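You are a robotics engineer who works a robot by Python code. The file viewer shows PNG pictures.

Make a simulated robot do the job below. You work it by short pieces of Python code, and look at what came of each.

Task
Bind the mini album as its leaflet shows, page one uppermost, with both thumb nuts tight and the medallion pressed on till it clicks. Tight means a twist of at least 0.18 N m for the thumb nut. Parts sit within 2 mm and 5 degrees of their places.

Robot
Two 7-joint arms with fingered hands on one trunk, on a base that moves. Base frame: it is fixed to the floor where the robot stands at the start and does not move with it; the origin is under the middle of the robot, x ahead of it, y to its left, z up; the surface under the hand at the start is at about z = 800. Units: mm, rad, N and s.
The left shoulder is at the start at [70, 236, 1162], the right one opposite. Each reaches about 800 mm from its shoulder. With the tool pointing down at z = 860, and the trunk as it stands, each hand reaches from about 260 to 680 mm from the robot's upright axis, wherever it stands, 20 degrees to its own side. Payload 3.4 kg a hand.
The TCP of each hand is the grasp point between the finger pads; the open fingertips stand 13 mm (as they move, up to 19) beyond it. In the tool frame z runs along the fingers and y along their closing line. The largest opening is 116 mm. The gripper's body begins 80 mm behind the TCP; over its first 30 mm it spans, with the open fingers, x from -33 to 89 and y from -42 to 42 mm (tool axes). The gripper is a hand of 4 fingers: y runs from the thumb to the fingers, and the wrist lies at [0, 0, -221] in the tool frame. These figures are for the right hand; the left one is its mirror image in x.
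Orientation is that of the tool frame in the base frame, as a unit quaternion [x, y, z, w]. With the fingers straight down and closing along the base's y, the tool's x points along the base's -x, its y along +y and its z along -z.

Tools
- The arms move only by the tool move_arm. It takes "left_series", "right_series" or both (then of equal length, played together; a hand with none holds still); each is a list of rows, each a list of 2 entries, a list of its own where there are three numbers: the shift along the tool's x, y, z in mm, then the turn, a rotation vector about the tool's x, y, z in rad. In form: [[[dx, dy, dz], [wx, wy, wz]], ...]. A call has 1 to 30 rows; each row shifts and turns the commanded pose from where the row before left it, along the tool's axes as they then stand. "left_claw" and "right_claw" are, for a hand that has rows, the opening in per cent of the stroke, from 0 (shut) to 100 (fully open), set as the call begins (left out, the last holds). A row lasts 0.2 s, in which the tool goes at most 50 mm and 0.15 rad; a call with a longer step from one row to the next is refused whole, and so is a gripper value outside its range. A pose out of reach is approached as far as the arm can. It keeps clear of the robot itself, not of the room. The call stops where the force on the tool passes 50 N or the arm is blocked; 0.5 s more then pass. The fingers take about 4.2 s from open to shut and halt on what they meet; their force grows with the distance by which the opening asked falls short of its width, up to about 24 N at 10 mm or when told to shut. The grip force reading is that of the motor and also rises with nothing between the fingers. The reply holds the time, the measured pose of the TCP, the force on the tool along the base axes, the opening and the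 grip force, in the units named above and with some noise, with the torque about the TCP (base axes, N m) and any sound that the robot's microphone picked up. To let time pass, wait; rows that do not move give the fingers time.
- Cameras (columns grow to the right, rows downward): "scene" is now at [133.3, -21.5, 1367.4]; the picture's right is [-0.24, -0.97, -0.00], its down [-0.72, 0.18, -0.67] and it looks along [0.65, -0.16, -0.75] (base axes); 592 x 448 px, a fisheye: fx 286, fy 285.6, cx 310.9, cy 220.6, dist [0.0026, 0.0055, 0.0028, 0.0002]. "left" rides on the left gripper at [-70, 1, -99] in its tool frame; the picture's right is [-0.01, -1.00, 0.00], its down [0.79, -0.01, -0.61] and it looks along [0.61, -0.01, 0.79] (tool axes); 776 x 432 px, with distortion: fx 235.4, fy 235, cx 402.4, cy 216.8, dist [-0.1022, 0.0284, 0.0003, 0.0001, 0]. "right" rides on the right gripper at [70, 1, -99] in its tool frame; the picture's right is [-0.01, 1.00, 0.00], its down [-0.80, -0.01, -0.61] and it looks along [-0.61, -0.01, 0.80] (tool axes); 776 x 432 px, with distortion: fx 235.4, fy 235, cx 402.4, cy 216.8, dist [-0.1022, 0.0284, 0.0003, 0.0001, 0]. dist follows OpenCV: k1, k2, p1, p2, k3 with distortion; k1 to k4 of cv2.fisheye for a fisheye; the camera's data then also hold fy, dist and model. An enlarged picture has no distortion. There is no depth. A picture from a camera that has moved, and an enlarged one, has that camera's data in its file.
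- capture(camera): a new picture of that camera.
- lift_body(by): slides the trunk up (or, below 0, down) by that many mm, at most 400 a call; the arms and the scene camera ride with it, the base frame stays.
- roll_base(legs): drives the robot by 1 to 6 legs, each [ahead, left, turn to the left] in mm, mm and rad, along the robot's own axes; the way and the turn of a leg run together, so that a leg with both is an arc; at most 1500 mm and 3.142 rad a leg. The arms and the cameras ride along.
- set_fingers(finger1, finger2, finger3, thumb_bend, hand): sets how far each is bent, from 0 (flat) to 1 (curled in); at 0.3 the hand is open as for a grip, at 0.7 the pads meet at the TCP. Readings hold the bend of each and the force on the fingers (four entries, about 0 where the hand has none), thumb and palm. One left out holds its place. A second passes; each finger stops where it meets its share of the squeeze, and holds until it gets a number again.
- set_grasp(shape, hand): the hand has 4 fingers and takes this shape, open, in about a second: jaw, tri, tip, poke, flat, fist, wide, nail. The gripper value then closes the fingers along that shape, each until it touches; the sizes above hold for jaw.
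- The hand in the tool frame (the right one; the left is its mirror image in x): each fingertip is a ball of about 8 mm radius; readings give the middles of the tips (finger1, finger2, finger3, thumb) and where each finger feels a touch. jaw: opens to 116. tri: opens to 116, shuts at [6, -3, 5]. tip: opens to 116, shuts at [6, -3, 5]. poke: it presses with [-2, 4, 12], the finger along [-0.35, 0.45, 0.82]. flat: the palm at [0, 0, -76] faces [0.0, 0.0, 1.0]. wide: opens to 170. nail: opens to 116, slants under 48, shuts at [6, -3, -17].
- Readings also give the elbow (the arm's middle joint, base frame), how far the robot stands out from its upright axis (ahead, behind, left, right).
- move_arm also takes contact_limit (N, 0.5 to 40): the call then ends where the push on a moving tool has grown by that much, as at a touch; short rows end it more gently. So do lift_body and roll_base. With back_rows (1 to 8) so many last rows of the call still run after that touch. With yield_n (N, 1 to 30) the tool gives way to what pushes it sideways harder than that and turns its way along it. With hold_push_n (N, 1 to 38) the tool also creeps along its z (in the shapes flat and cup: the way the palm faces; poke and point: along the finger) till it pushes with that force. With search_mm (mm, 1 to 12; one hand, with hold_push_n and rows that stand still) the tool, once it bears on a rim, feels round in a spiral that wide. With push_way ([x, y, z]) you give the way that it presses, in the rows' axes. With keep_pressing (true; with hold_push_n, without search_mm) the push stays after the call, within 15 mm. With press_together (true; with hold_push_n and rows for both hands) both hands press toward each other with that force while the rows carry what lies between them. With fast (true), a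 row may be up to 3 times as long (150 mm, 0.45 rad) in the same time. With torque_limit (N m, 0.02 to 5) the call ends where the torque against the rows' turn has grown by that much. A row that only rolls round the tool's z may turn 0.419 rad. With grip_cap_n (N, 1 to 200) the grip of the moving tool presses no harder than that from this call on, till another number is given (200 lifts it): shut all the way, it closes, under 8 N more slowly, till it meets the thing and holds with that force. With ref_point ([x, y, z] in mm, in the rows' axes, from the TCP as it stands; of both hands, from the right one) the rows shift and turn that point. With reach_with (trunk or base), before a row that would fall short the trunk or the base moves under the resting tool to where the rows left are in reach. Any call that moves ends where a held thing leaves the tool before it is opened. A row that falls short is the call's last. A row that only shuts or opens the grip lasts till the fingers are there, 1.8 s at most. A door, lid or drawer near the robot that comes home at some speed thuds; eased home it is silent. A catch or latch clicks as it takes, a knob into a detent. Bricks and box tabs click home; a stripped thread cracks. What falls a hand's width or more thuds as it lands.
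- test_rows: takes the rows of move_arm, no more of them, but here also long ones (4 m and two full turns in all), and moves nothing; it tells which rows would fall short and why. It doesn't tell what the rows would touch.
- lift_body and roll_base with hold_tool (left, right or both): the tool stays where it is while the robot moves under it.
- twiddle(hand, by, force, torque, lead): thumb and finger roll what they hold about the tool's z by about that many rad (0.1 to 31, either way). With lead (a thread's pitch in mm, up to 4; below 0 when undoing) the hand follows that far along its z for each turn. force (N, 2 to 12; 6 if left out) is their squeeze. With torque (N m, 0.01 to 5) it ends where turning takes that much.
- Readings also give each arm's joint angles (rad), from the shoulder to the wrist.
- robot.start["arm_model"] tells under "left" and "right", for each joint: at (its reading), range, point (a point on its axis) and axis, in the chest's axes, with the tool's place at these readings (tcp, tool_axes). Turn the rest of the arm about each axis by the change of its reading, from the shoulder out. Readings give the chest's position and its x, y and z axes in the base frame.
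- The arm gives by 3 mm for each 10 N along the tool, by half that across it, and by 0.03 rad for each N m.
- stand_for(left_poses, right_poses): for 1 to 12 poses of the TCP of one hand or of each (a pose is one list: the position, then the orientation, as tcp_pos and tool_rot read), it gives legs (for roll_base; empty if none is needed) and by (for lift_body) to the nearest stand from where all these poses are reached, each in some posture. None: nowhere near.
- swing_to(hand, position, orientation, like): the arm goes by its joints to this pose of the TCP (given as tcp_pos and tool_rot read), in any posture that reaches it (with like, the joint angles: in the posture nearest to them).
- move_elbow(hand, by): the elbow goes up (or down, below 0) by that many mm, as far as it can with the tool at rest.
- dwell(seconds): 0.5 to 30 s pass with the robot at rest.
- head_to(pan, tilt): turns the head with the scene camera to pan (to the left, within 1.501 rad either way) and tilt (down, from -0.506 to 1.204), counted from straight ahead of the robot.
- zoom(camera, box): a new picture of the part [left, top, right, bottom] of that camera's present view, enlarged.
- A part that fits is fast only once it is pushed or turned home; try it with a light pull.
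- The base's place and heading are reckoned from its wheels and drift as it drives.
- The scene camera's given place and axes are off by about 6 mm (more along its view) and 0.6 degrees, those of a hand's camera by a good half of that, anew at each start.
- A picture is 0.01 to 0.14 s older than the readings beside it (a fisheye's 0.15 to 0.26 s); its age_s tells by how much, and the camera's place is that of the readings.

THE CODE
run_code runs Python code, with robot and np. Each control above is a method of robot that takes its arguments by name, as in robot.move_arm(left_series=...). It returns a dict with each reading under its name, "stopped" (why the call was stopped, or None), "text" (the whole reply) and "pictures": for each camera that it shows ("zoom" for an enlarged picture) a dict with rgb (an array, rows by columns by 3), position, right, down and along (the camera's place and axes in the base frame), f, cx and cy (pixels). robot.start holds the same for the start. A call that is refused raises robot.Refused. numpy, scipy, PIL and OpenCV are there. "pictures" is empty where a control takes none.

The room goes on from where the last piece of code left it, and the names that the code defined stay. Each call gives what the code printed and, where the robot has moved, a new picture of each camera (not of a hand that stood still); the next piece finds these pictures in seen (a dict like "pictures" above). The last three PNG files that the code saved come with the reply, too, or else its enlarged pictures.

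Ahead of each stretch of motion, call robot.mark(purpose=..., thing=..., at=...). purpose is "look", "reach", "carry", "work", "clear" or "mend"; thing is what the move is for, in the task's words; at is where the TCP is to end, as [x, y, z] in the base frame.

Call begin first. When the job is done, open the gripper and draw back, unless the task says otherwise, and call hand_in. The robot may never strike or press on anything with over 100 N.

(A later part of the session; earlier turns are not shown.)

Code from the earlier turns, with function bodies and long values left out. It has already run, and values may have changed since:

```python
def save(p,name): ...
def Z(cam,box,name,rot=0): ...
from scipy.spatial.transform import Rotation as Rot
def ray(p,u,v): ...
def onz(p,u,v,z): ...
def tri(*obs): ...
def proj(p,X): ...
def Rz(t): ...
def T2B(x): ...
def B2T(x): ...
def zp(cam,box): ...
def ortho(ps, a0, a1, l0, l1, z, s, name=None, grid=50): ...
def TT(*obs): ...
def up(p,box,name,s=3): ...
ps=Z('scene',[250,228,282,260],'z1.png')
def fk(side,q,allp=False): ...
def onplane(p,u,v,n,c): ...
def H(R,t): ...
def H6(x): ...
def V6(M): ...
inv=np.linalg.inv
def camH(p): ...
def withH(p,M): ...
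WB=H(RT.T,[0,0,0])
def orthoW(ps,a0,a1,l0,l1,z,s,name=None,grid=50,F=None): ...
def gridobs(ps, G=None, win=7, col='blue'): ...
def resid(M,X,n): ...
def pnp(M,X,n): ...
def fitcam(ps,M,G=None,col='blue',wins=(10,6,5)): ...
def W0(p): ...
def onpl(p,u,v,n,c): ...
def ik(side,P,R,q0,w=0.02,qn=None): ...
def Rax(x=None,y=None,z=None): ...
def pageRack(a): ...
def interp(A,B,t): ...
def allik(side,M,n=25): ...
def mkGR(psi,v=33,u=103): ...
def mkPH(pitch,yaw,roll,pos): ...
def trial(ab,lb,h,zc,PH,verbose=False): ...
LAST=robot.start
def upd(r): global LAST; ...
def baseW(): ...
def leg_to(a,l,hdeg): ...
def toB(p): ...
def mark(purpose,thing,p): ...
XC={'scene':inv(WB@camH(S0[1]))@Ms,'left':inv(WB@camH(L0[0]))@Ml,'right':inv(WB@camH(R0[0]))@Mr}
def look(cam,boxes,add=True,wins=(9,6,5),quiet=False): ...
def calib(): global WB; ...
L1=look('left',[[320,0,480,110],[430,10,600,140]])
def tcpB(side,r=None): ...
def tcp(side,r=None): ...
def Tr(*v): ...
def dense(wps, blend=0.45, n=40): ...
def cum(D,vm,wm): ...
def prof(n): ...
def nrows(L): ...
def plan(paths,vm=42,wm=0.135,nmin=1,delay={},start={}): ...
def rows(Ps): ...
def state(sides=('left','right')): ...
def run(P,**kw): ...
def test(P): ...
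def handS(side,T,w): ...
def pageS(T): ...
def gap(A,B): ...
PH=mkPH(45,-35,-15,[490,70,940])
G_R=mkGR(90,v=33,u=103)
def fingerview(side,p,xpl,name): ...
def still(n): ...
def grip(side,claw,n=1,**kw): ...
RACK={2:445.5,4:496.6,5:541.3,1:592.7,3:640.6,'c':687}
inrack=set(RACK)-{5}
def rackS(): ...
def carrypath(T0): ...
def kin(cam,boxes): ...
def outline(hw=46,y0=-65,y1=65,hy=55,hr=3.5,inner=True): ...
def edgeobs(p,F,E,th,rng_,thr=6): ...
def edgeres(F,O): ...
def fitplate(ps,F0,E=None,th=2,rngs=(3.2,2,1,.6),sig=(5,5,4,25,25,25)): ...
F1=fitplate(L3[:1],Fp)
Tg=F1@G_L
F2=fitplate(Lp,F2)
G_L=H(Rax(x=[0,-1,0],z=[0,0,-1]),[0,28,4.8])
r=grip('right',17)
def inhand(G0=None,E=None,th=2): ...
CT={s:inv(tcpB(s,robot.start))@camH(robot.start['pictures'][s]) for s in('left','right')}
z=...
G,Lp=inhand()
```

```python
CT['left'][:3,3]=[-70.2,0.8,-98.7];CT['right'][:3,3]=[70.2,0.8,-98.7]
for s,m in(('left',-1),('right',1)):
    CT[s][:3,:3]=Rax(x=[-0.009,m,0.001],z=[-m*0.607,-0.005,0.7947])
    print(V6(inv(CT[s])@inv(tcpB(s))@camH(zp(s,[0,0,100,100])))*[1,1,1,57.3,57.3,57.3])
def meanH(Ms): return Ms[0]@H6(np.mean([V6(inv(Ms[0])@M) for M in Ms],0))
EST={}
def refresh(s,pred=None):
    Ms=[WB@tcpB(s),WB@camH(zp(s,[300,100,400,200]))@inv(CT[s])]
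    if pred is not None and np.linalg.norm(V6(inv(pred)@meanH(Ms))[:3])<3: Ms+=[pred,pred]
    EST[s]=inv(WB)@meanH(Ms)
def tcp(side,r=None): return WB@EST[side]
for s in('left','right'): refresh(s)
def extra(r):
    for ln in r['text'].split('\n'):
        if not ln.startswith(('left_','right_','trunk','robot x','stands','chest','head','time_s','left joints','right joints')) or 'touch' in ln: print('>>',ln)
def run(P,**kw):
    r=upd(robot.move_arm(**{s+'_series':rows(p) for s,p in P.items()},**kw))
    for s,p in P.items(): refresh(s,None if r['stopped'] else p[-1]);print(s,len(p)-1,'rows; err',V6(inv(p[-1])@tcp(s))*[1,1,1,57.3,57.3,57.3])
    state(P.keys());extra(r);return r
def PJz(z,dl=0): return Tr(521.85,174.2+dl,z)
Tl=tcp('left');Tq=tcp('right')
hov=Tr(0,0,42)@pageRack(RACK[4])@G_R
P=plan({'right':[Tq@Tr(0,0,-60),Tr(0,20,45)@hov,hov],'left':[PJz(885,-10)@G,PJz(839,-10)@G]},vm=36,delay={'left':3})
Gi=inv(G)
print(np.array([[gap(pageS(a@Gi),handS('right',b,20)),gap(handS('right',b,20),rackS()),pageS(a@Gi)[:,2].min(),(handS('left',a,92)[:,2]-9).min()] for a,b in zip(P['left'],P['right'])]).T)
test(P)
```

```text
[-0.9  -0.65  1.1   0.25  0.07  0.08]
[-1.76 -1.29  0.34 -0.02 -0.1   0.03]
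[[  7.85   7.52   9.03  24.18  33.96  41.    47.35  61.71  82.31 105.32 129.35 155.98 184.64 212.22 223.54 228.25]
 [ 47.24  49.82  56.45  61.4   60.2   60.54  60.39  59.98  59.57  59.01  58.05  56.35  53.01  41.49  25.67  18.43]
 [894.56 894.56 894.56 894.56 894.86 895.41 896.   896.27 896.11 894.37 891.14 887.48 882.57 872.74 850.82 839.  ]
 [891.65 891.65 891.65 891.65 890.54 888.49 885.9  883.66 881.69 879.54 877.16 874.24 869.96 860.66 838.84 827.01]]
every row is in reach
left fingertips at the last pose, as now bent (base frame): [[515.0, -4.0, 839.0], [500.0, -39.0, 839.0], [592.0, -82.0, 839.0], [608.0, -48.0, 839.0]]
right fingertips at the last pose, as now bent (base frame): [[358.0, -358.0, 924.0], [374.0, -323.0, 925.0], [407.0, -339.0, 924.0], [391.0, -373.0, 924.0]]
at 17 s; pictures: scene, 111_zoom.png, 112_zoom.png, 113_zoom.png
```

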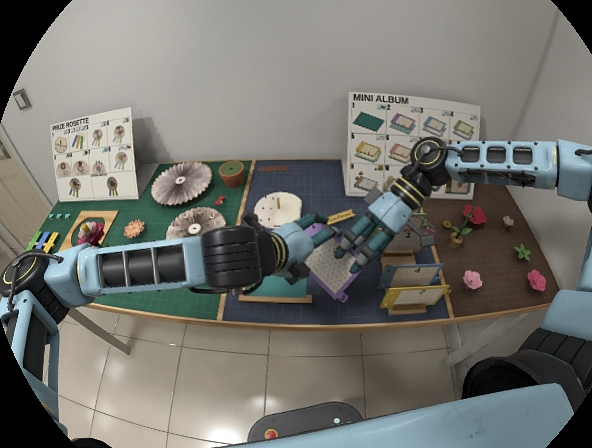

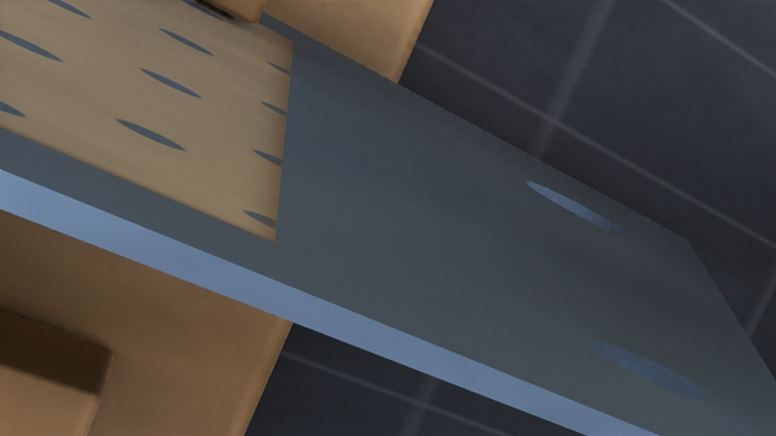

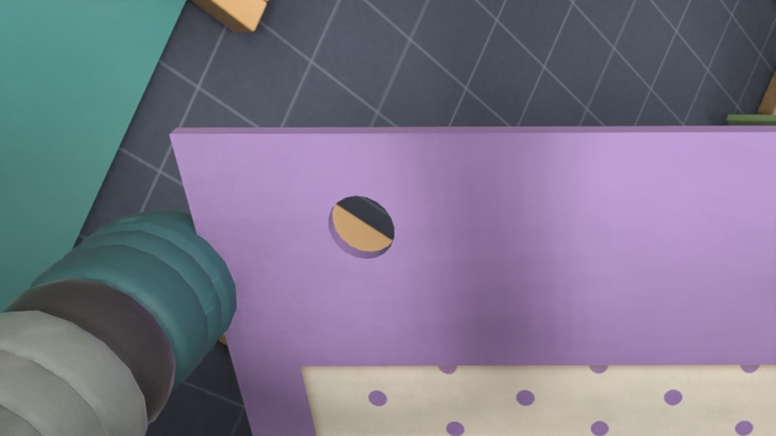

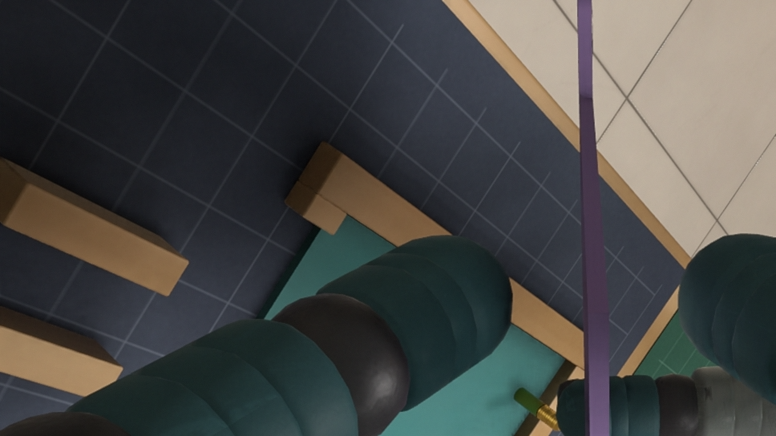

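```python
mark('carry','page 5',(PJz(819)@G)[:3,3])
r=run(P)
Lj=look('left',[[150,0,400,160],[400,0,660,160],[300,70,510,190]])
G,Lp=inhand(G)
save(Lj[2],'z1.png')
```

```text
right 15 rows; err [-0.94 -0.4   0.05  0.08  0.07 -0.03]
left 15 rows; err [ 0.24 -0.88 -0.4  -0.02  0.08 -0.18]
right pos [ 497.   -155.36  929.45] z [ 0. -0. -1.] x [ 0. -1.  0.] w 19.6 gf 0.0 F [-0.66 -1.19  0.7 ] ff [0.0, 0.0, 0.0, 0.1, 0.0, 0.0] q [-0.3   1.72  0.21  2.24 -1.52  1.41  0.96]
left pos [522.98 192.16 844.76] z [ 0.   -0.01 -1.  ] x [-0.   -1.    0.01] w 88.2 gf 11.8 F [ 0.85 -0.16  0.7 ] ff [10.4, 10.1, 9.0, 0.0, 11.3, 0.0] q [ 1.31  0.23 -1.53  1.42 -1.82  1.5   0.95]
>> left_touch: [[-20.0, 46.6, 3.9], [19.0, 45.3, 4.8], [18.5, -45.8, 4.6], [-18.7, -45.4, 5.5]]
left 17 0.045 dpos [-0.83  0.45 -0.16] drot [ 0.05 -0.05  0.01]
plate fit n 166 inl 146 med 0.051 d [-1.3  -1.1   0.53 -0.03  0.01  0.12]
grip vs nominal [-1.3  -1.61 -0.05  0.25  0.3   0.51]
at 21 s; pictures: scene, right, left, z1.png
```

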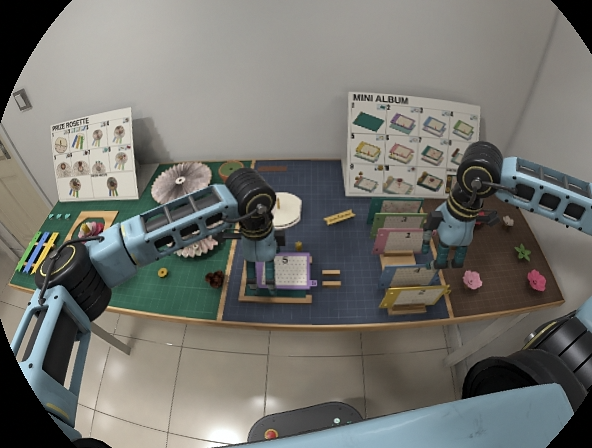

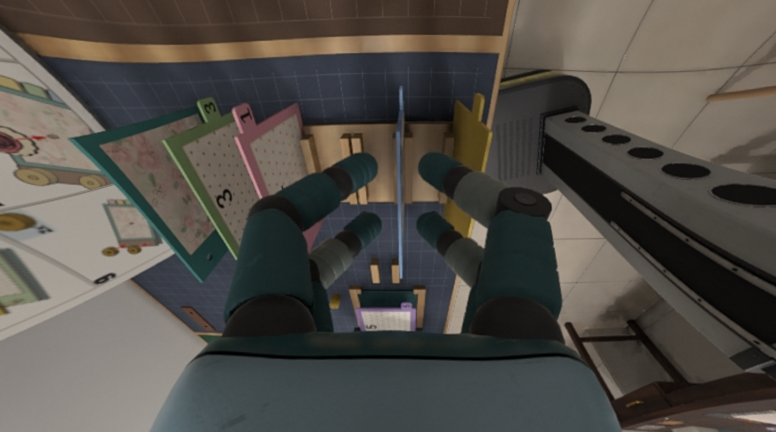

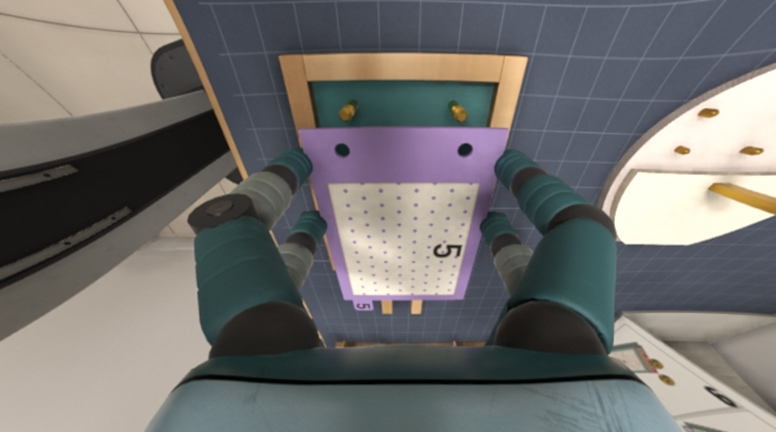

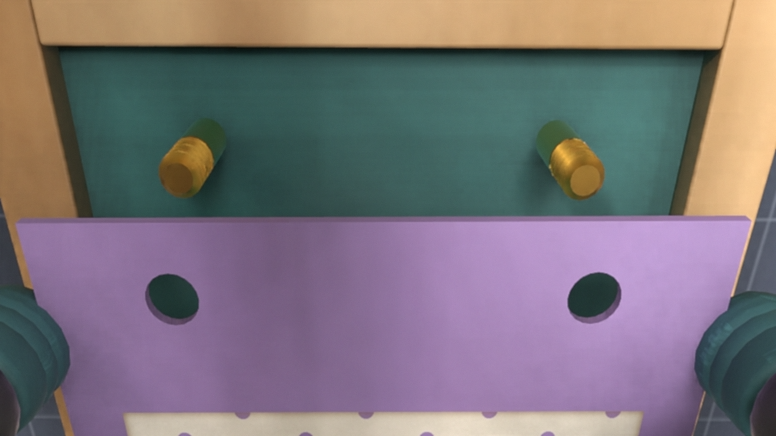

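```python
LB=[[170,0,330,170],[290,0,520,70],[490,0,776,110],[490,60,680,200],[610,230,776,330],[330,290,470,350]]
def jiglook(G0,E=None,th=2,add=True):
    ps=look('left',LB+[[290,60,520,290],[310,85,500,185]],add=add,wins=(6,4,4))
    Tl=camH(ps[0])@inv(CT['left']@XC['left']);F=fitplate(ps[-2:],Tl@inv(G0),E,th)
    EST['left']=inv(WB)@Tl
    print('page',V6(F)*[1,1,1,57.3,57.3,57.3]);return F,inv(F)@Tl,ps
F,G,Lj2=jiglook(G)
p=withH(Lj[2],camH(Lj2[0]))
for z in(826,827,828): print(z,onz(p,178,179,z),onz(p,585,180,z))
print(tri((p,178,179),(W0(ps),246.5,334),(L1[0],267,260)),tri((p,585,180),(W0(ps),301,195),(L1[0],291,82)))
print('base',onz(p,207,137,803),onz(p,556,139,803))
print('holes',np.array([[-28,55,0],[28,55,0]])@F[:3,:3].T+F[:3,3])
orthoW([p],470,575,200,245,827,8,'z1.png',grid=5)
```

```text
left 142 0.071 dpos [-0.73  0.32 -0.14] drot [ 0.09 -0.06  0.01]
plate fit n 242 inl 197 med 0.077 d [-0.27  0.14  1.6  -1.    1.4  -0.39]
page [522.46 162.94 841.54  -1.07   1.48   0.05]
826 [493.93 228.79 826.  ] [550.38 228.95 826.  ]
827 [494.17 229.05 827.  ] [550.13 229.2  827.  ]
828 [494.4  229.31 828.  ] [549.88 229.46 828.  ]
(array([494.12, 228.87, 826.46]), array([0.09, 0.15, 0.11])) (array([550.55, 228.93, 825.77]), array([0.12, 0.22, 0.25]))
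base [494.13 229.31 803.  ] [550.38 229.3  803.  ]
holes [[494.4  217.91 841.24]
 [550.39 217.95 839.8 ]]
at 21 s; pictures: z1.png
```

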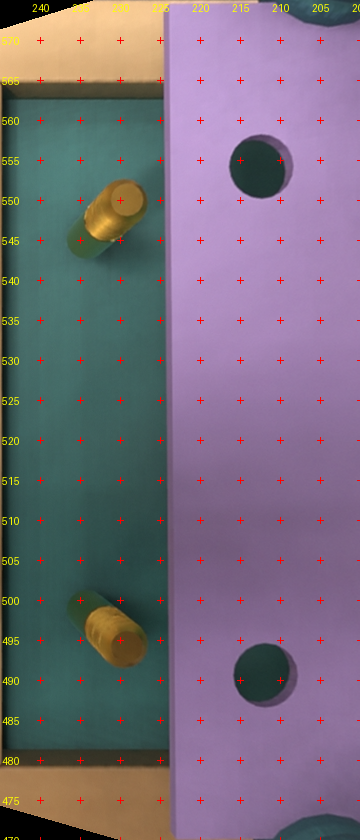

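```python
for z in(840,841,842): print(z,onz(p,172.3,299,z),onz(p,594.5,297.5,z))
Tl=tcp('left');F=fitplate(Lj2[-2:-1],Tl@inv(G_L@Tr(-1.3,-1.6,0)),rngs=(1.5,1,.6));print(V6(F)*[1,1,1,57.3,57.3,57.3],np.array([[-28,55,1],[28,55,1]])@F[:3,:3].T+F[:3,3])
Rr=look('right',[[90,40,330,150],[320,40,550,150],[320,200,480,340]])
calib()
rz=withH(zp('right',[340,280,440,336]),camH(Rr[0]));save(rz,'z1.png')
print(proj(rz,np.array([[46,-65,0],[-46,-65,0.]])@F[:3,:3].T+F[:3,3]))
orthoW(Lj2[-2:-1],-55,55,-20,75,1,7,'z2.png',grid=5,F=F)
```

```text
840 [494.2 217.2 840. ] [550.63 217.69 840.  ]
841 [494.47 217.61 841.  ] [550.34 218.09 841.  ]
842 [494.73 218.01 842.  ] [550.06 218.49 842.  ]
plate fit n 167 inl 150 med 0.05 d [ 0.22  0.01 -0.2   0.3   0.25  0.51]
[522.73 162.79 839.93  -0.07   0.08   0.44] [[494.31 217.58 840.9 ]
 [550.31 218.01 840.82]]
right 87 0.073 dpos [ 0.6  -0.71  0.5 ] drot [-0.03  0.02  0.05]
WB [ 2.3  -3.35  0.47  0.    0.   25.18] sd z 0.32 rms 1.17
scene [-3.23 -0.32 -6.43 -0.06  0.45  0.12] [0.58 0.58 0.57]
left [-1.67  2.54  3.   -0.2  -0.18  0.12] [0.23 0.26 0.35]
right [ 2.27  1.97 -3.43 -0.34 -0.08  0.11] [0.28 0.32 0.31]
[[128.71 217.85]
 [583.19 215.66]]
at 21 s; pictures: z1.png, z2.png
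```

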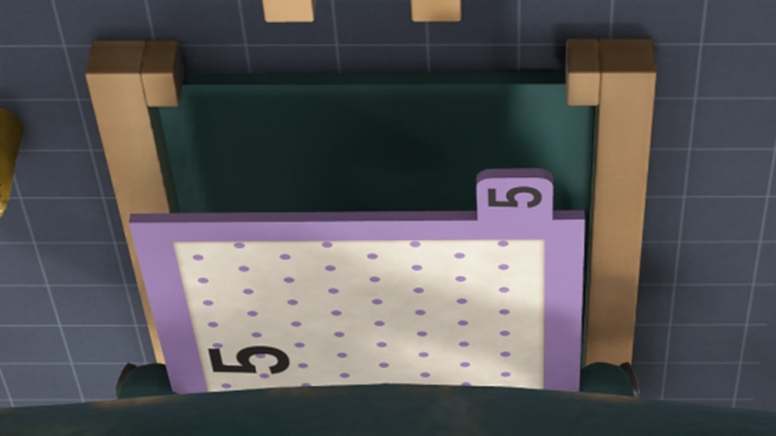

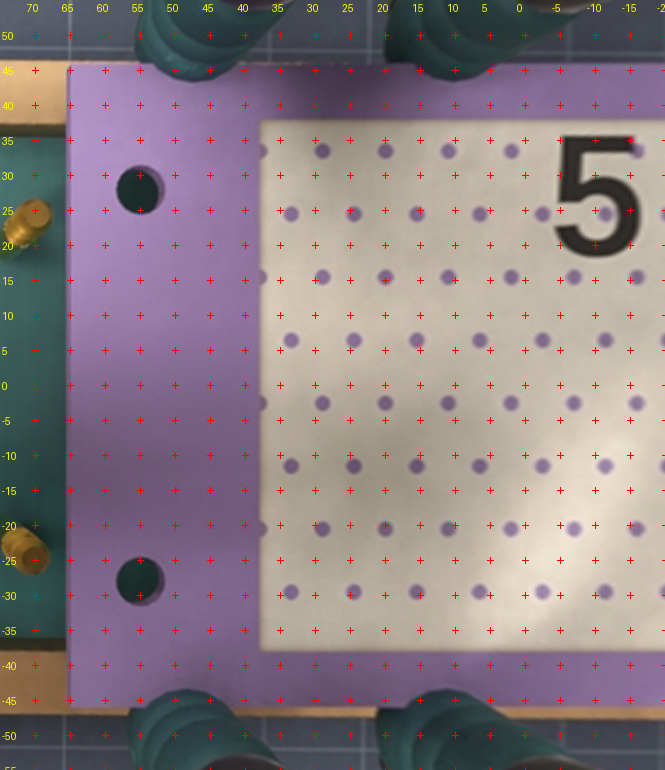

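```python
EP=np.vstack([outline()]+[[[38,y,1,0,0],[-38,y,-1,0,0]] for y in np.arange(-55,36,2.5)]+[[[x,37.75,0,1,0]] for x in np.arange(-36,37,3)])
def jiglook(G0,E=EP,th=2,add=True,rngs=(1.5,1,.6)):
    ps=look('left',LB+[[290,60,520,290],[310,85,500,185]],add=add,wins=(6,4,4))
    Tl=camH(ps[0])@inv(CT['left']@XC['left']);F=fitplate(ps[-2:-1],Tl@inv(G0),E,th,rngs=rngs)
    EST['left']=inv(WB)@Tl
    print('page',V6(F)*[1,1,1,57.3,57.3,57.3],'hole err',(np.array([[-28,55,0],[28,55,0]])@F[:3,:3].T+F[:3,3]-POST).ravel());return F,inv(F)@Tl,ps
POST=np.array([[494.15,229.1,827],[550.2,229.2,827]])
def PJz(z,dl=0): return Tr(522.18,229.15+dl,z)@H(Rz(0.0018),[0,0,0])@Tr(0,-55,0)
Tl=camH(Lj2[0])@inv(CT['left']@XC['left']);EST['left']=inv(WB)@Tl;G=inv(F)@Tl
run(plan({'left':[PJz(831)@G]},vm=10))
F,G,Lj2=jiglook(G);save(Lj2[-1],'z1.png')
```

```text
left 4 rows; err [-0.23  0.97 -0.46 -0.07  0.09  0.11]
left pos [522.89 203.32 836.73] z [ 0.   -0.01 -1.  ] x [-0.01 -1.    0.01] w 88.2 gf 11.6 F [0.77 0.47 0.5 ] ff [10.4, 9.9, 9.1, 0.0, 11.3, 0.0] q [ 1.29  0.26 -1.54  1.43 -1.83  1.48  0.92]
>> left_touch: [[-19.2, 47.0, 4.2], [19.4, 46.2, 4.9], [19.4, -46.4, 4.9], [-19.3, -45.0, 4.0]]
left 140 0.056 dpos [ 0.83 -0.05 -1.62] drot [ 0.05 -0.02 -0.03]
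plate fit n 266 inl 248 med 0.054 d [-0.03  0.   -0.18  0.11 -0.03  0.01]
page [521.7  174.71 830.21   0.04   0.08  -0.1 ] hole err [-0.35  0.66  3.29 -0.4   0.46  3.21]
at 22 s; pictures: scene, left, z1.png
```

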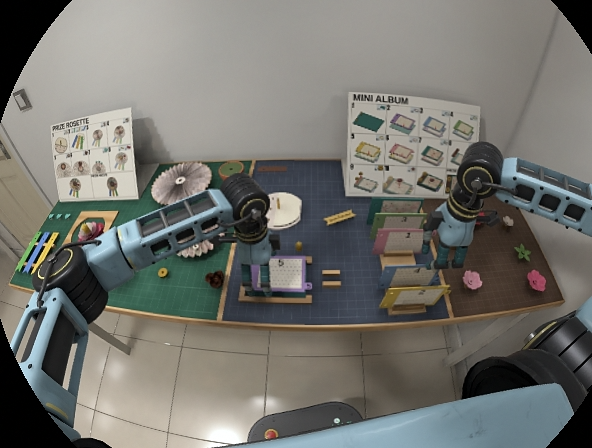

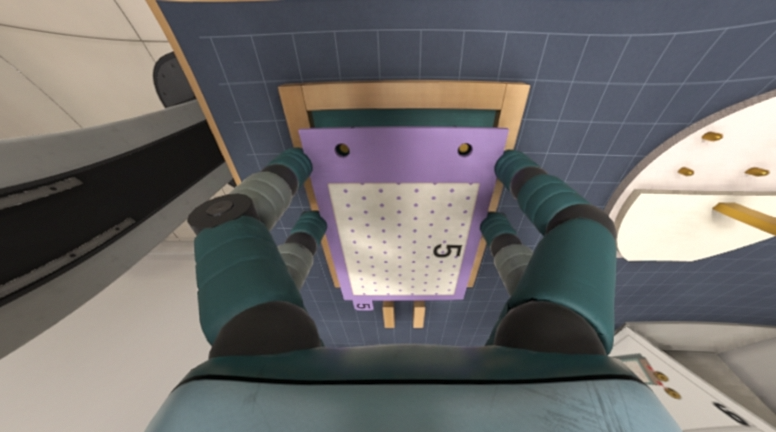

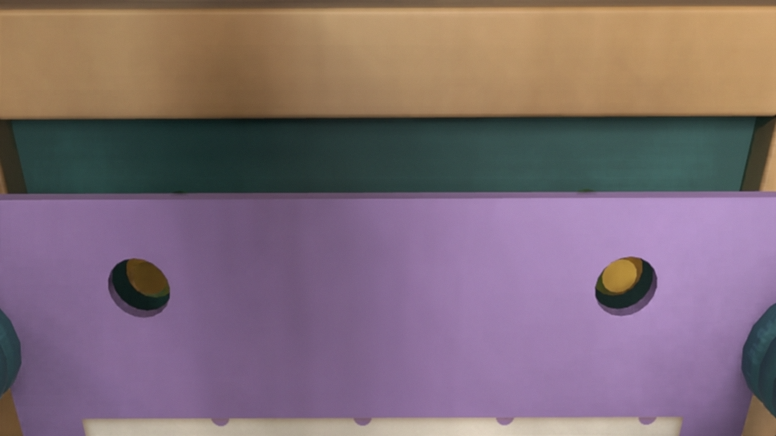

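```python
def lower(G,z=819.5):
    T0=tcp('left');z0=(T0@inv(G))[2,3]
    Ps=[T0,PJz(z0-1.0)@G]+[PJz(v)@G for v in np.linspace(z0-1.0,z,5)[1:]]
    return run({'left':Ps},contact_limit=5)
r=lower(G)
F,G,Lj2=jiglook(G);save(Lj2[-1],'z1.png')
```

```text
left 5 rows; err [-0.28  0.84 -0.2  -0.09 -0.    0.1 ]
left pos [523.07 203.37 825.09] z [ 0.   -0.01 -1.  ] x [-0.01 -1.    0.01] w 88.2 gf 12.3 F [-0.58  0.06  0.3 ] ff [10.5, 10.1, 9.0, 0.0, 11.2, 0.0] q [ 1.28  0.25 -1.55  1.41 -1.84  1.46  0.91]
>> left_touch: [[-18.6, 47.5, 4.7], [18.7, 46.4, 4.2], [19.1, -45.9, 4.8], [-19.7, -45.1, 4.7]]
left 109 0.046 dpos [ 1.59 -0.29 -0.61] drot [0.11 0.02 0.04]
plate fit n 263 inl 242 med 0.063 d [-0.   -0.    0.   -0.01 -0.01 -0.  ]
page [522.03 174.77 818.42   0.1    0.11  -0.14] hole err [ 0.02  0.74 -8.43 -0.03  0.5  -8.54]
at 23 s; pictures: scene, left, z1.png
```

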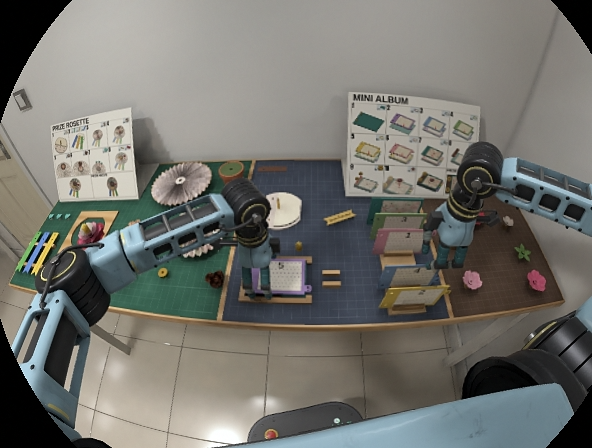

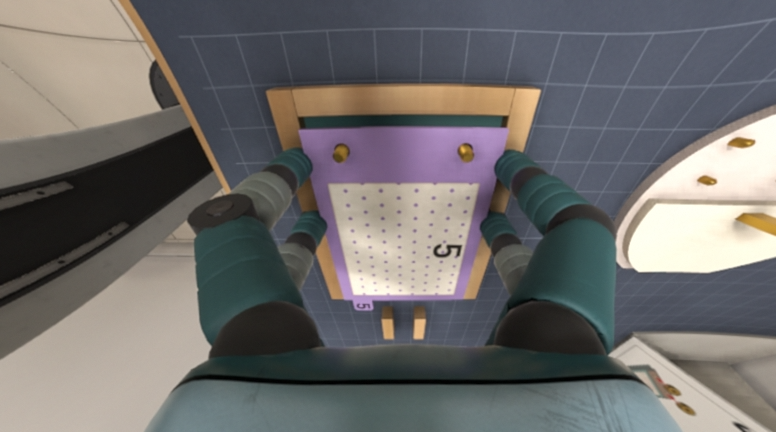

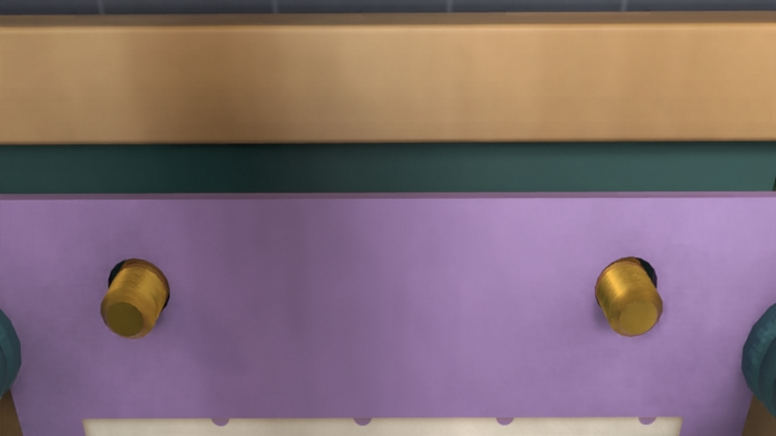

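```python
def setR(ps): EST['right']=inv(WB)@camH(ps[0])@inv(CT['right']@XC['right'])
setR(Rr)
mark('clear','page 5',tcp('left')[:3,3])
P=plan({'right':[pageRack(RACK[4])@G_R]},vm=18);P['left']=[tcp('left')]*len(P['right'])
r=run(P,left_claw=92)
Lj2=look('left',LB+[[290,60,520,290],[310,75,500,175]],add=False,wins=(6,4,4))
Fd=fitplate(Lj2[-2:-1],PJz(804),EP,rngs=(2,1,.6));save(Lj2[-1],'z1.png')
```

```text
right 5 rows; err [ 0.2  -0.3  -0.2  -0.02 -0.15 -0.09]
left 5 rows; err [ 0.06  0.73 -0.75 -0.02  0.1  -0.02]
right pos [ 496.9 -156.5  887.7] z [-0.  0. -1.] x [ 0. -1. -0.] w 19.6 gf 0.0 F [-0.13  0.05 -0.1 ] ff [0.1, 0.0, 0.0, 0.0, 0.0, 0.0] q [-0.42  1.75  0.18  2.23 -1.59  1.27  0.96]
left pos [523.06 203.65 824.61] z [ 0.   -0.01 -1.  ] x [-0.01 -1.    0.01] w 107.2 gf 0.0 F [0.2  0.76 1.1 ] ff [0.0, 0.0, 0.0, 0.0, 0.1, 0.0] q [ 1.28  0.25 -1.55  1.41 -1.84  1.46  0.91]
left 114 0.046 dpos [ 1.57 -0.4  -0.66] drot [0.11 0.04 0.05]
plate fit n 315 inl 258 med 0.09 d [-0.59  0.13  0.03  0.04  0.29 -0.07]
at 25 s; pictures: scene, right, left, z1.png
```

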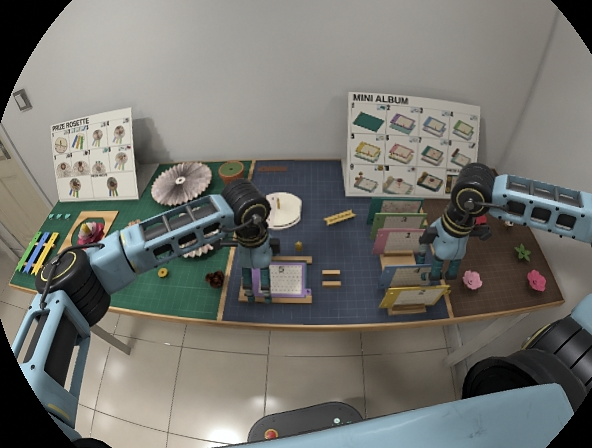

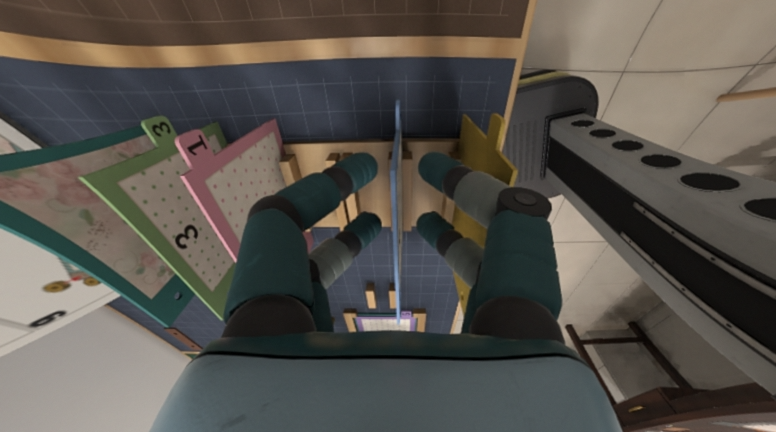

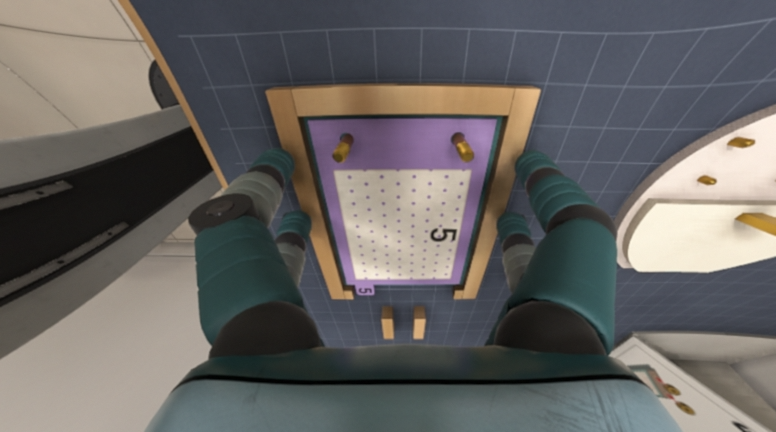

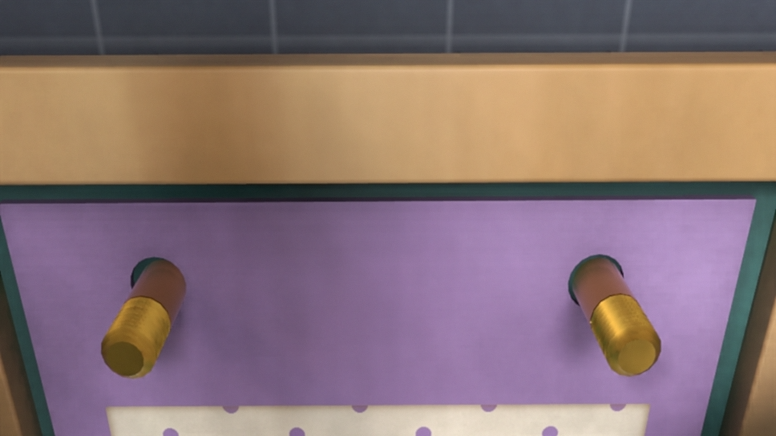

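```python
def fetch(k,name,GR=None,wl=107):
    GR=G_R if GR is None else GR
    inrack.discard(k);T0=tcp('right');Tl=tcp('left')
    LW=PH@H(Rot.from_rotvec([0,-0.02,0]).as_matrix(),[0,0,0])@G_L@Tr(-3,0,-42)
    Pr=plan({'right':[Tr(0,5,60)@T0,Tr(0,70,125)@T0,PH@GR]},vm=36,delay={'right':6})['right']
    Pl=plan({'left':[Tr(0,0,70)@Tl,LW]},vm=36,nmin=len(Pr)-6)['left'];Pl=Pl+[Pl[-1]]*(len(Pr)-len(Pl))
    Gi=inv(GR);g=np.array([[gap(pageS(b@Gi),rackS()),gap(handS('right',b,2),rackS()),gap(pageS(b@Gi),handS('left',a,wl)),gap(handS('right',b,2),handS('left',a,wl))] for a,b in zip(Pl,Pr)]).min(0)
    print('gaps',g)
    if g.min()<6: print('NOT RUN');return
    mark('carry',name,(PH@GR)[:3,3]);return run({'left':Pl,'right':Pr},right_claw=0)
def handlook(GR=None,E=EP,th=2):
    GR=G_R if GR is None else GR
    ps=look('left',[[290,40,520,250],[0,0,260,160],[240,0,480,140]]);EST['left']=inv(WB)@camH(ps[0])@inv(CT['left']@XC['left'])
    F=fitplate(ps[:1],tcp('right')@inv(GR),E,th,rngs=(3,2,1,.6));orthoW(ps[:1],-60,60,-65,80,th/2,4,'z1.png',grid=10,F=F);return F
r=fetch(4,'page 4')
if r: F1=handlook()
```

```text
gaps [11.6  16.44  7.02 11.45]
left 20 rows; err [ 0.15 -0.11 -0.09  0.01 -0.1  -0.05]
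right 20 rows; err [ 0.16 -0.67 -0.2   0.04  0.03 -0.06]
left pos [484.22 110.68 978.24] z [ 0.59 -0.42 -0.69] x [-0.7  -0.69 -0.18] w 107.2 gf 0.1 F [-0.45 -0.21 -1.3 ] ff [0.1, 0.0, 0.0, 0.1, 0.0, 0.0] q [ 1.41  0.54 -1.54  2.24 -2.36  1.09  0.71]
right pos [477.18  23.49 955.22] z [-0.41  0.6  -0.68] x [-0.7  -0.69 -0.18] w 0.0 gf 23.8 F [-0.7   0.55 -0.5 ] ff [23.7, 20.8, 20.9, 0.0, 24.0, 0.0] q [-0.93  2.11  0.62  1.92 -0.45  1.02  1.18]
>> right_touch: [[18.7, 2.9, 3.8], [-18.6, 2.1, 4.4], [-19.6, 0.2, 4.1], [19.4, 0.7, 4.2]]
left 129 0.081 dpos [-0.16  0.25  0.68] drot [-0.1   0.05 -0.02]
plate fit n 254 inl 236 med 0.084 d [ 0.71  1.3   0.06 -0.69 -1.01 -0.07]
at 29 s; pictures: scene, right, left, z1.png
```

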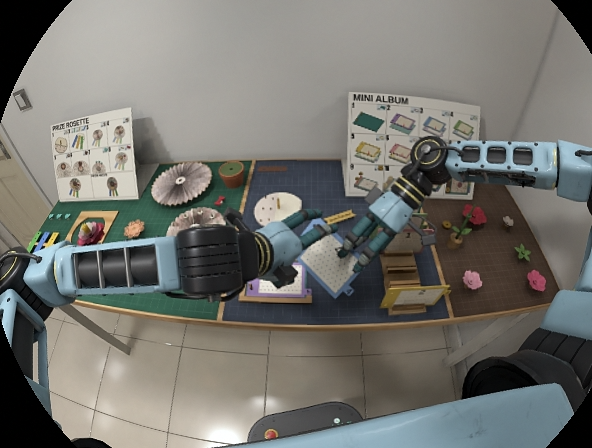

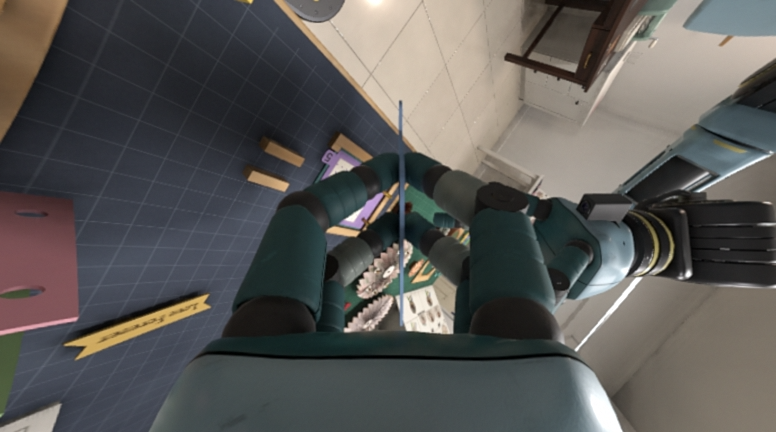

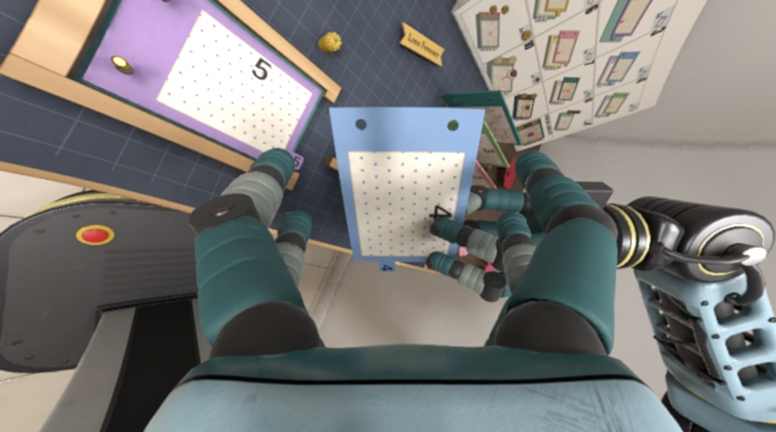

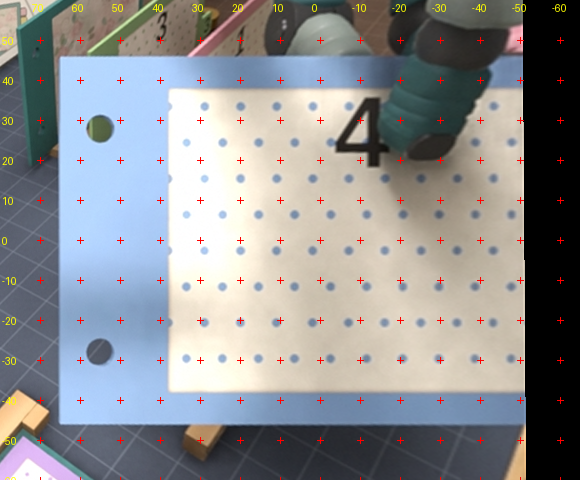

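```python
GN=G.copy();print(V6(inv(G_L)@GN))
def take(F1,name,E=EP,th=2,claw=65):
    Tg=F1@GN;mark('reach',name,Tg[:3,3])
    run(plan({'left':[Tg]},vm=18))
    Lp=kin('left',[[290,60,520,290]]);Tl=camH(Lp[0])@inv(CT['left']@XC['left']);F=fitplate(Lp,Tl@inv(GN),E,th,rngs=(2,1,.6))
    d=V6(inv(Tl)@F@GN);print('rest',d*[1,1,1,57.3,57.3,57.3])
    if np.abs(d[:3]).max()>4: print('NOT CLOSED');return
    first=[[[0,round(d[1],2),round(d[2],2)],[0,0,0]]] if np.hypot(d[1],d[2])>1.2 else still(1)
    r=upd(robot.move_arm(left_series=first+still(4),left_claw=claw,grip_cap_n=12));print(r['left_width'],r['left_finger forces'],r.get('left_touch'))
    t=np.array(r.get('left_touch') or [[0,0,99]],float)
    if len(t)<4 or np.abs(t[:,2]-4.8).max()>3: print('NOT RELEASED');return
    mark('clear',name,(tcp('right')@Tr(0,0,-40))[:3,3])
    r=upd(robot.move_arm(right_series=still(1),right_claw=17));refresh('left',Tg);refresh('right',tcp('right'));state();print(r.get('left_touch'))
    Lp=kin('left',[[290,60,520,290]]);Tl=camH(Lp[0])@inv(CT['left']@XC['left']);F=fitplate(Lp,Tl@inv(GN),E,th,rngs=(2,1,.6));save(Lp[0],'z1.png')
    return inv(F)@Tl
G=take(F1,'page 4')
```

```text
[-0.94 -1.68 -0.6   0.    0.01  0.01]
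left 5 rows; err [-0.2   0.38 -0.46  0.07 -0.15 -0.17]
left pos [509.34  91.55 950.5 ] z [ 0.58 -0.43 -0.69] x [-0.72 -0.68 -0.18] w 107.2 gf 0.1 F [ 0.14  0.4  -0.4 ] ff [0.0, 0.0, 0.0, 0.0, 0.0, 0.2] q [ 1.36  0.46 -1.58  2.09 -2.4   1.02  0.68]
>> right_touch: [[18.9, 2.7, 4.7], [-19.3, 2.5, 3.4], [-19.1, 0.3, 4.2], [18.8, 1.1, 3.9]]
plate fit n 266 inl 243 med 0.055 d [ 0.25 -0.56 -0.86 -0.18  0.12 -0.38]
rest [ 0.54 -0.45  0.96 -0.12  0.18  0.38]
STOPPED: stopped in row 5 (left hand): the held thing left the tool; the commanded pose is now the measured one
67.7 [6.4, 7.3, 9.7, 0.0, 3.1, 0.0] [[-18.1, 38.3, 6.5], [18.6, 39.3, 5.9], [14.2, -52.8, 13.2], [-14.7, -39.8, 13.0]]
NOT RELEASED
at 33 s; pictures: scene, left, 178_zoom.png, 179_zoom.png
```

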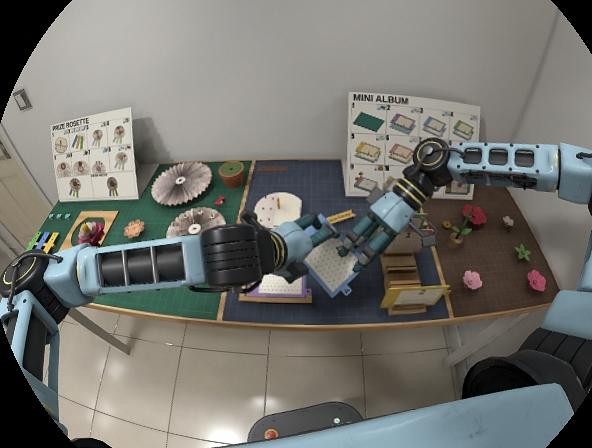

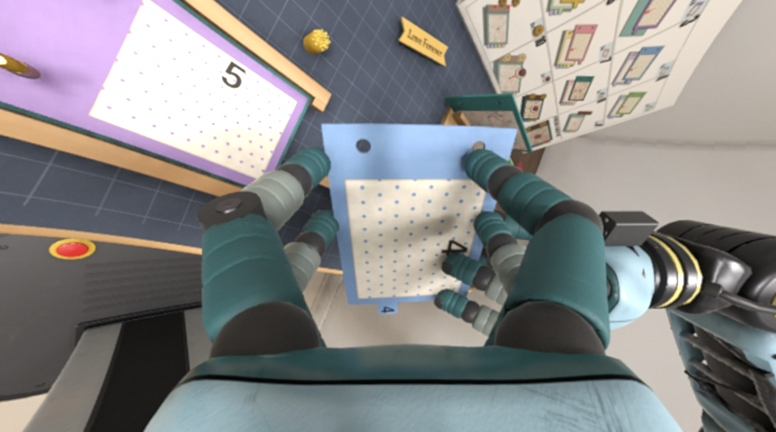

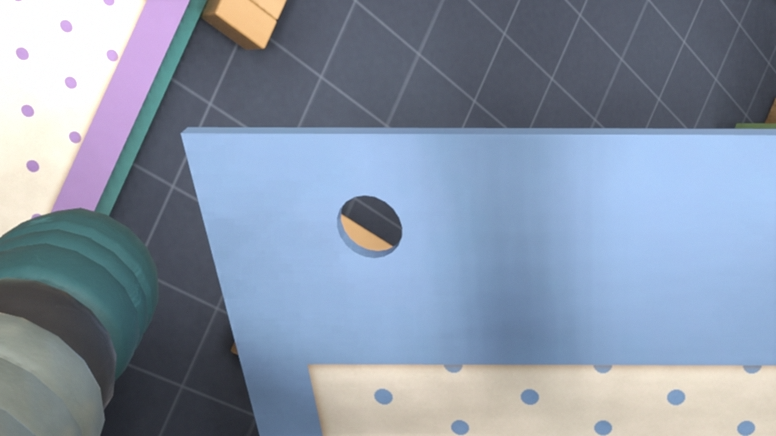

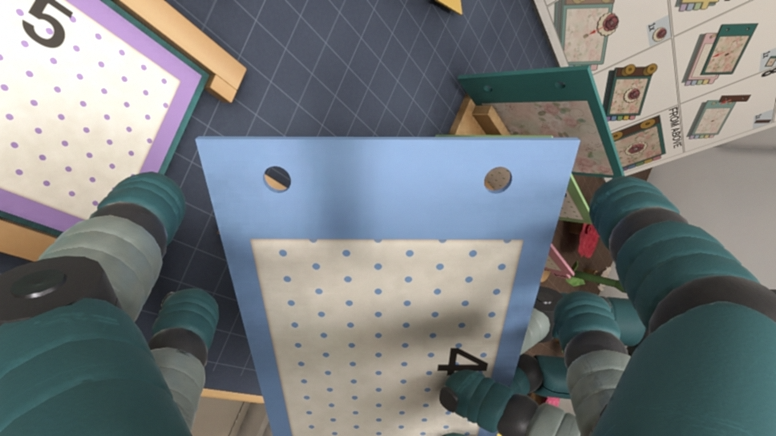

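```python
print(LAST['text'])
a=Z('right',[330,80,470,335],'z2.png')
mark('mend','page 4',tcp('left')[:3,3])
r=upd(robot.move_arm(left_series=still(1),left_claw=92));refresh('left');refresh('right');state();extra(r);print(r['right_fingertips'],r['left_fingertips'])
Lp=look('left',[[290,60,520,290],[280,0,460,130],[0,120,260,240]]);Tl=camH(Lp[0])@inv(CT['left']@XC['left']);save(Lp[0],'z1.png')
a=Z('right',[330,80,470,335],'z3.png')
```

```text
time_s: 33.1
left_tcp_pos: [498.7, -126.1, 949.1]
left_tool_rot: [-0.114, 0.913, -0.366, 0.143]
left_force: [0.9, 2.2, 0.2]
left_mean force: [-0.1, 3.34, 0.34]
left_torque: [0.0, -0.09, 0.0]
left_width: 67.7
left_finger_force: 10.3
left_shape: jaw
left_bend: [0.46, 0.45, 0.42, 0.5]
left_finger forces: [6.4, 7.3, 9.7, 0.0, 3.1, 0.0]
left_fingertips: [[-18.9, 43.0, 6.0], [19.1, 45.0, 5.0], [19.0, -48.3, 5.1], [-19.1, -36.0, 3.9]]
left_touch: [[-18.1, 38.3, 6.5], [18.6, 39.3, 5.9], [14.2, -52.8, 13.2], [-14.7, -39.8, 13.0]]
left_joint angles: [1.356, 0.466, -1.581, 2.1, -2.409, 1.016, 0.675]
left_elbow: [468.1, 315.3, 1107.8]
right_tcp_pos: [441.8, -179.7, 956.0]
right_tool_rot: [-0.177, 0.899, 0.401, 0.021]
right_force: [-0.6, -2.6, 1.4]
right_mean force: [-0.07, -3.29, -0.12]
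right_torque: [0.07, 0.0, -0.16]
right_width: 0.0
right_finger_force: 23.4
right_shape: jaw
right_bend: [0.7, 0.71, 0.71, 0.7]
right_finger forces: [23.8, 22.4, 24.9, 0.0, 21.8, 0.1]
right_fingertips: [[18.2, 8.4, 4.0], [-19.1, 5.7, 2.1], [-18.7, -5.5, 4.3], [19.2, -3.5, 4.3]]
right_touch: [[19.5, 3.6, 5.0], [-17.3, 1.4, 3.1], [-19.0, -1.4, 4.8], [18.9, 0.8, 4.4]]
right_joint angles: [-0.923, 2.093, 0.611, 1.922, -0.45, 1.018, 1.196]
right_elbow: [205.6, -446.5, 1233.5]
left joints allow a turn about the tool's z of: [5.061, -3.142]
trunk travel left (down, up): [-669.0, 271.0]
robot x, y, heading: [89.4, 49.1, -0.185]
stands out: [485.0, 263.0, 387.0, 542.0]
chest position: [92.9, 47.1, 1162.6]
chest axes: [[0.9827, -0.1849, -0.0026], [0.1849, 0.9828, 0.0009], [0.0024, -0.0014, 1.0]]
head pan, tilt: [-0.239, 0.838]
stopped in row 5 (left hand): the held thing left the tool; the commanded pose is now the measured one
z2.png 1.64 times; it has an f, cx and cy of its own (436, 776, 3)
left pos [510.39  92.93 949.76] z [ 0.58 -0.43 -0.69] x [-0.71 -0.68 -0.18] w 106.8 gf 0.0 F [-0.04  0.09  0.5 ] ff [0.0, 0.0, 0.1, 0.0, 0.0, 0.0] q [ 1.36  0.46 -1.58  2.1  -2.4   1.02  0.68]
right pos [478.36  21.14 954.74] z [-0.4   0.61 -0.68] x [-0.72 -0.67 -0.18] w 0.0 gf 23.9 F [-0.22  0.23 -0.2 ] ff [24.5, 21.6, 22.5, 0.0, 23.8, 0.0] q [-0.93  2.1   0.61  1.92 -0.45  1.02  1.19]
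>> right_touch: [[18.4, 2.6, 4.2], [-17.9, 1.2, 2.3], [-19.1, -1.1, 4.3], [19.2, 0.9, 3.6]]
[[19.1, 7.0, 3.7], [-19.1, 5.7, 2.1], [-18.7, -5.5, 4.3], [19.2, -3.5, 4.3]] [[-18.7, 62.8, 4.4], [18.3, 60.7, 4.5], [18.9, -61.8, 4.8], [-18.5, -61.1, 4.7]]
left 124 0.099 dpos [-2.77  0.36  0.54] drot [-0.01  0.08 -0.06]
z3.png 1.64 times; it has an f, cx and cy of its own (436, 776, 3)
at 34 s; pictures: scene, left, z2.png, z1.png, z3.png
```

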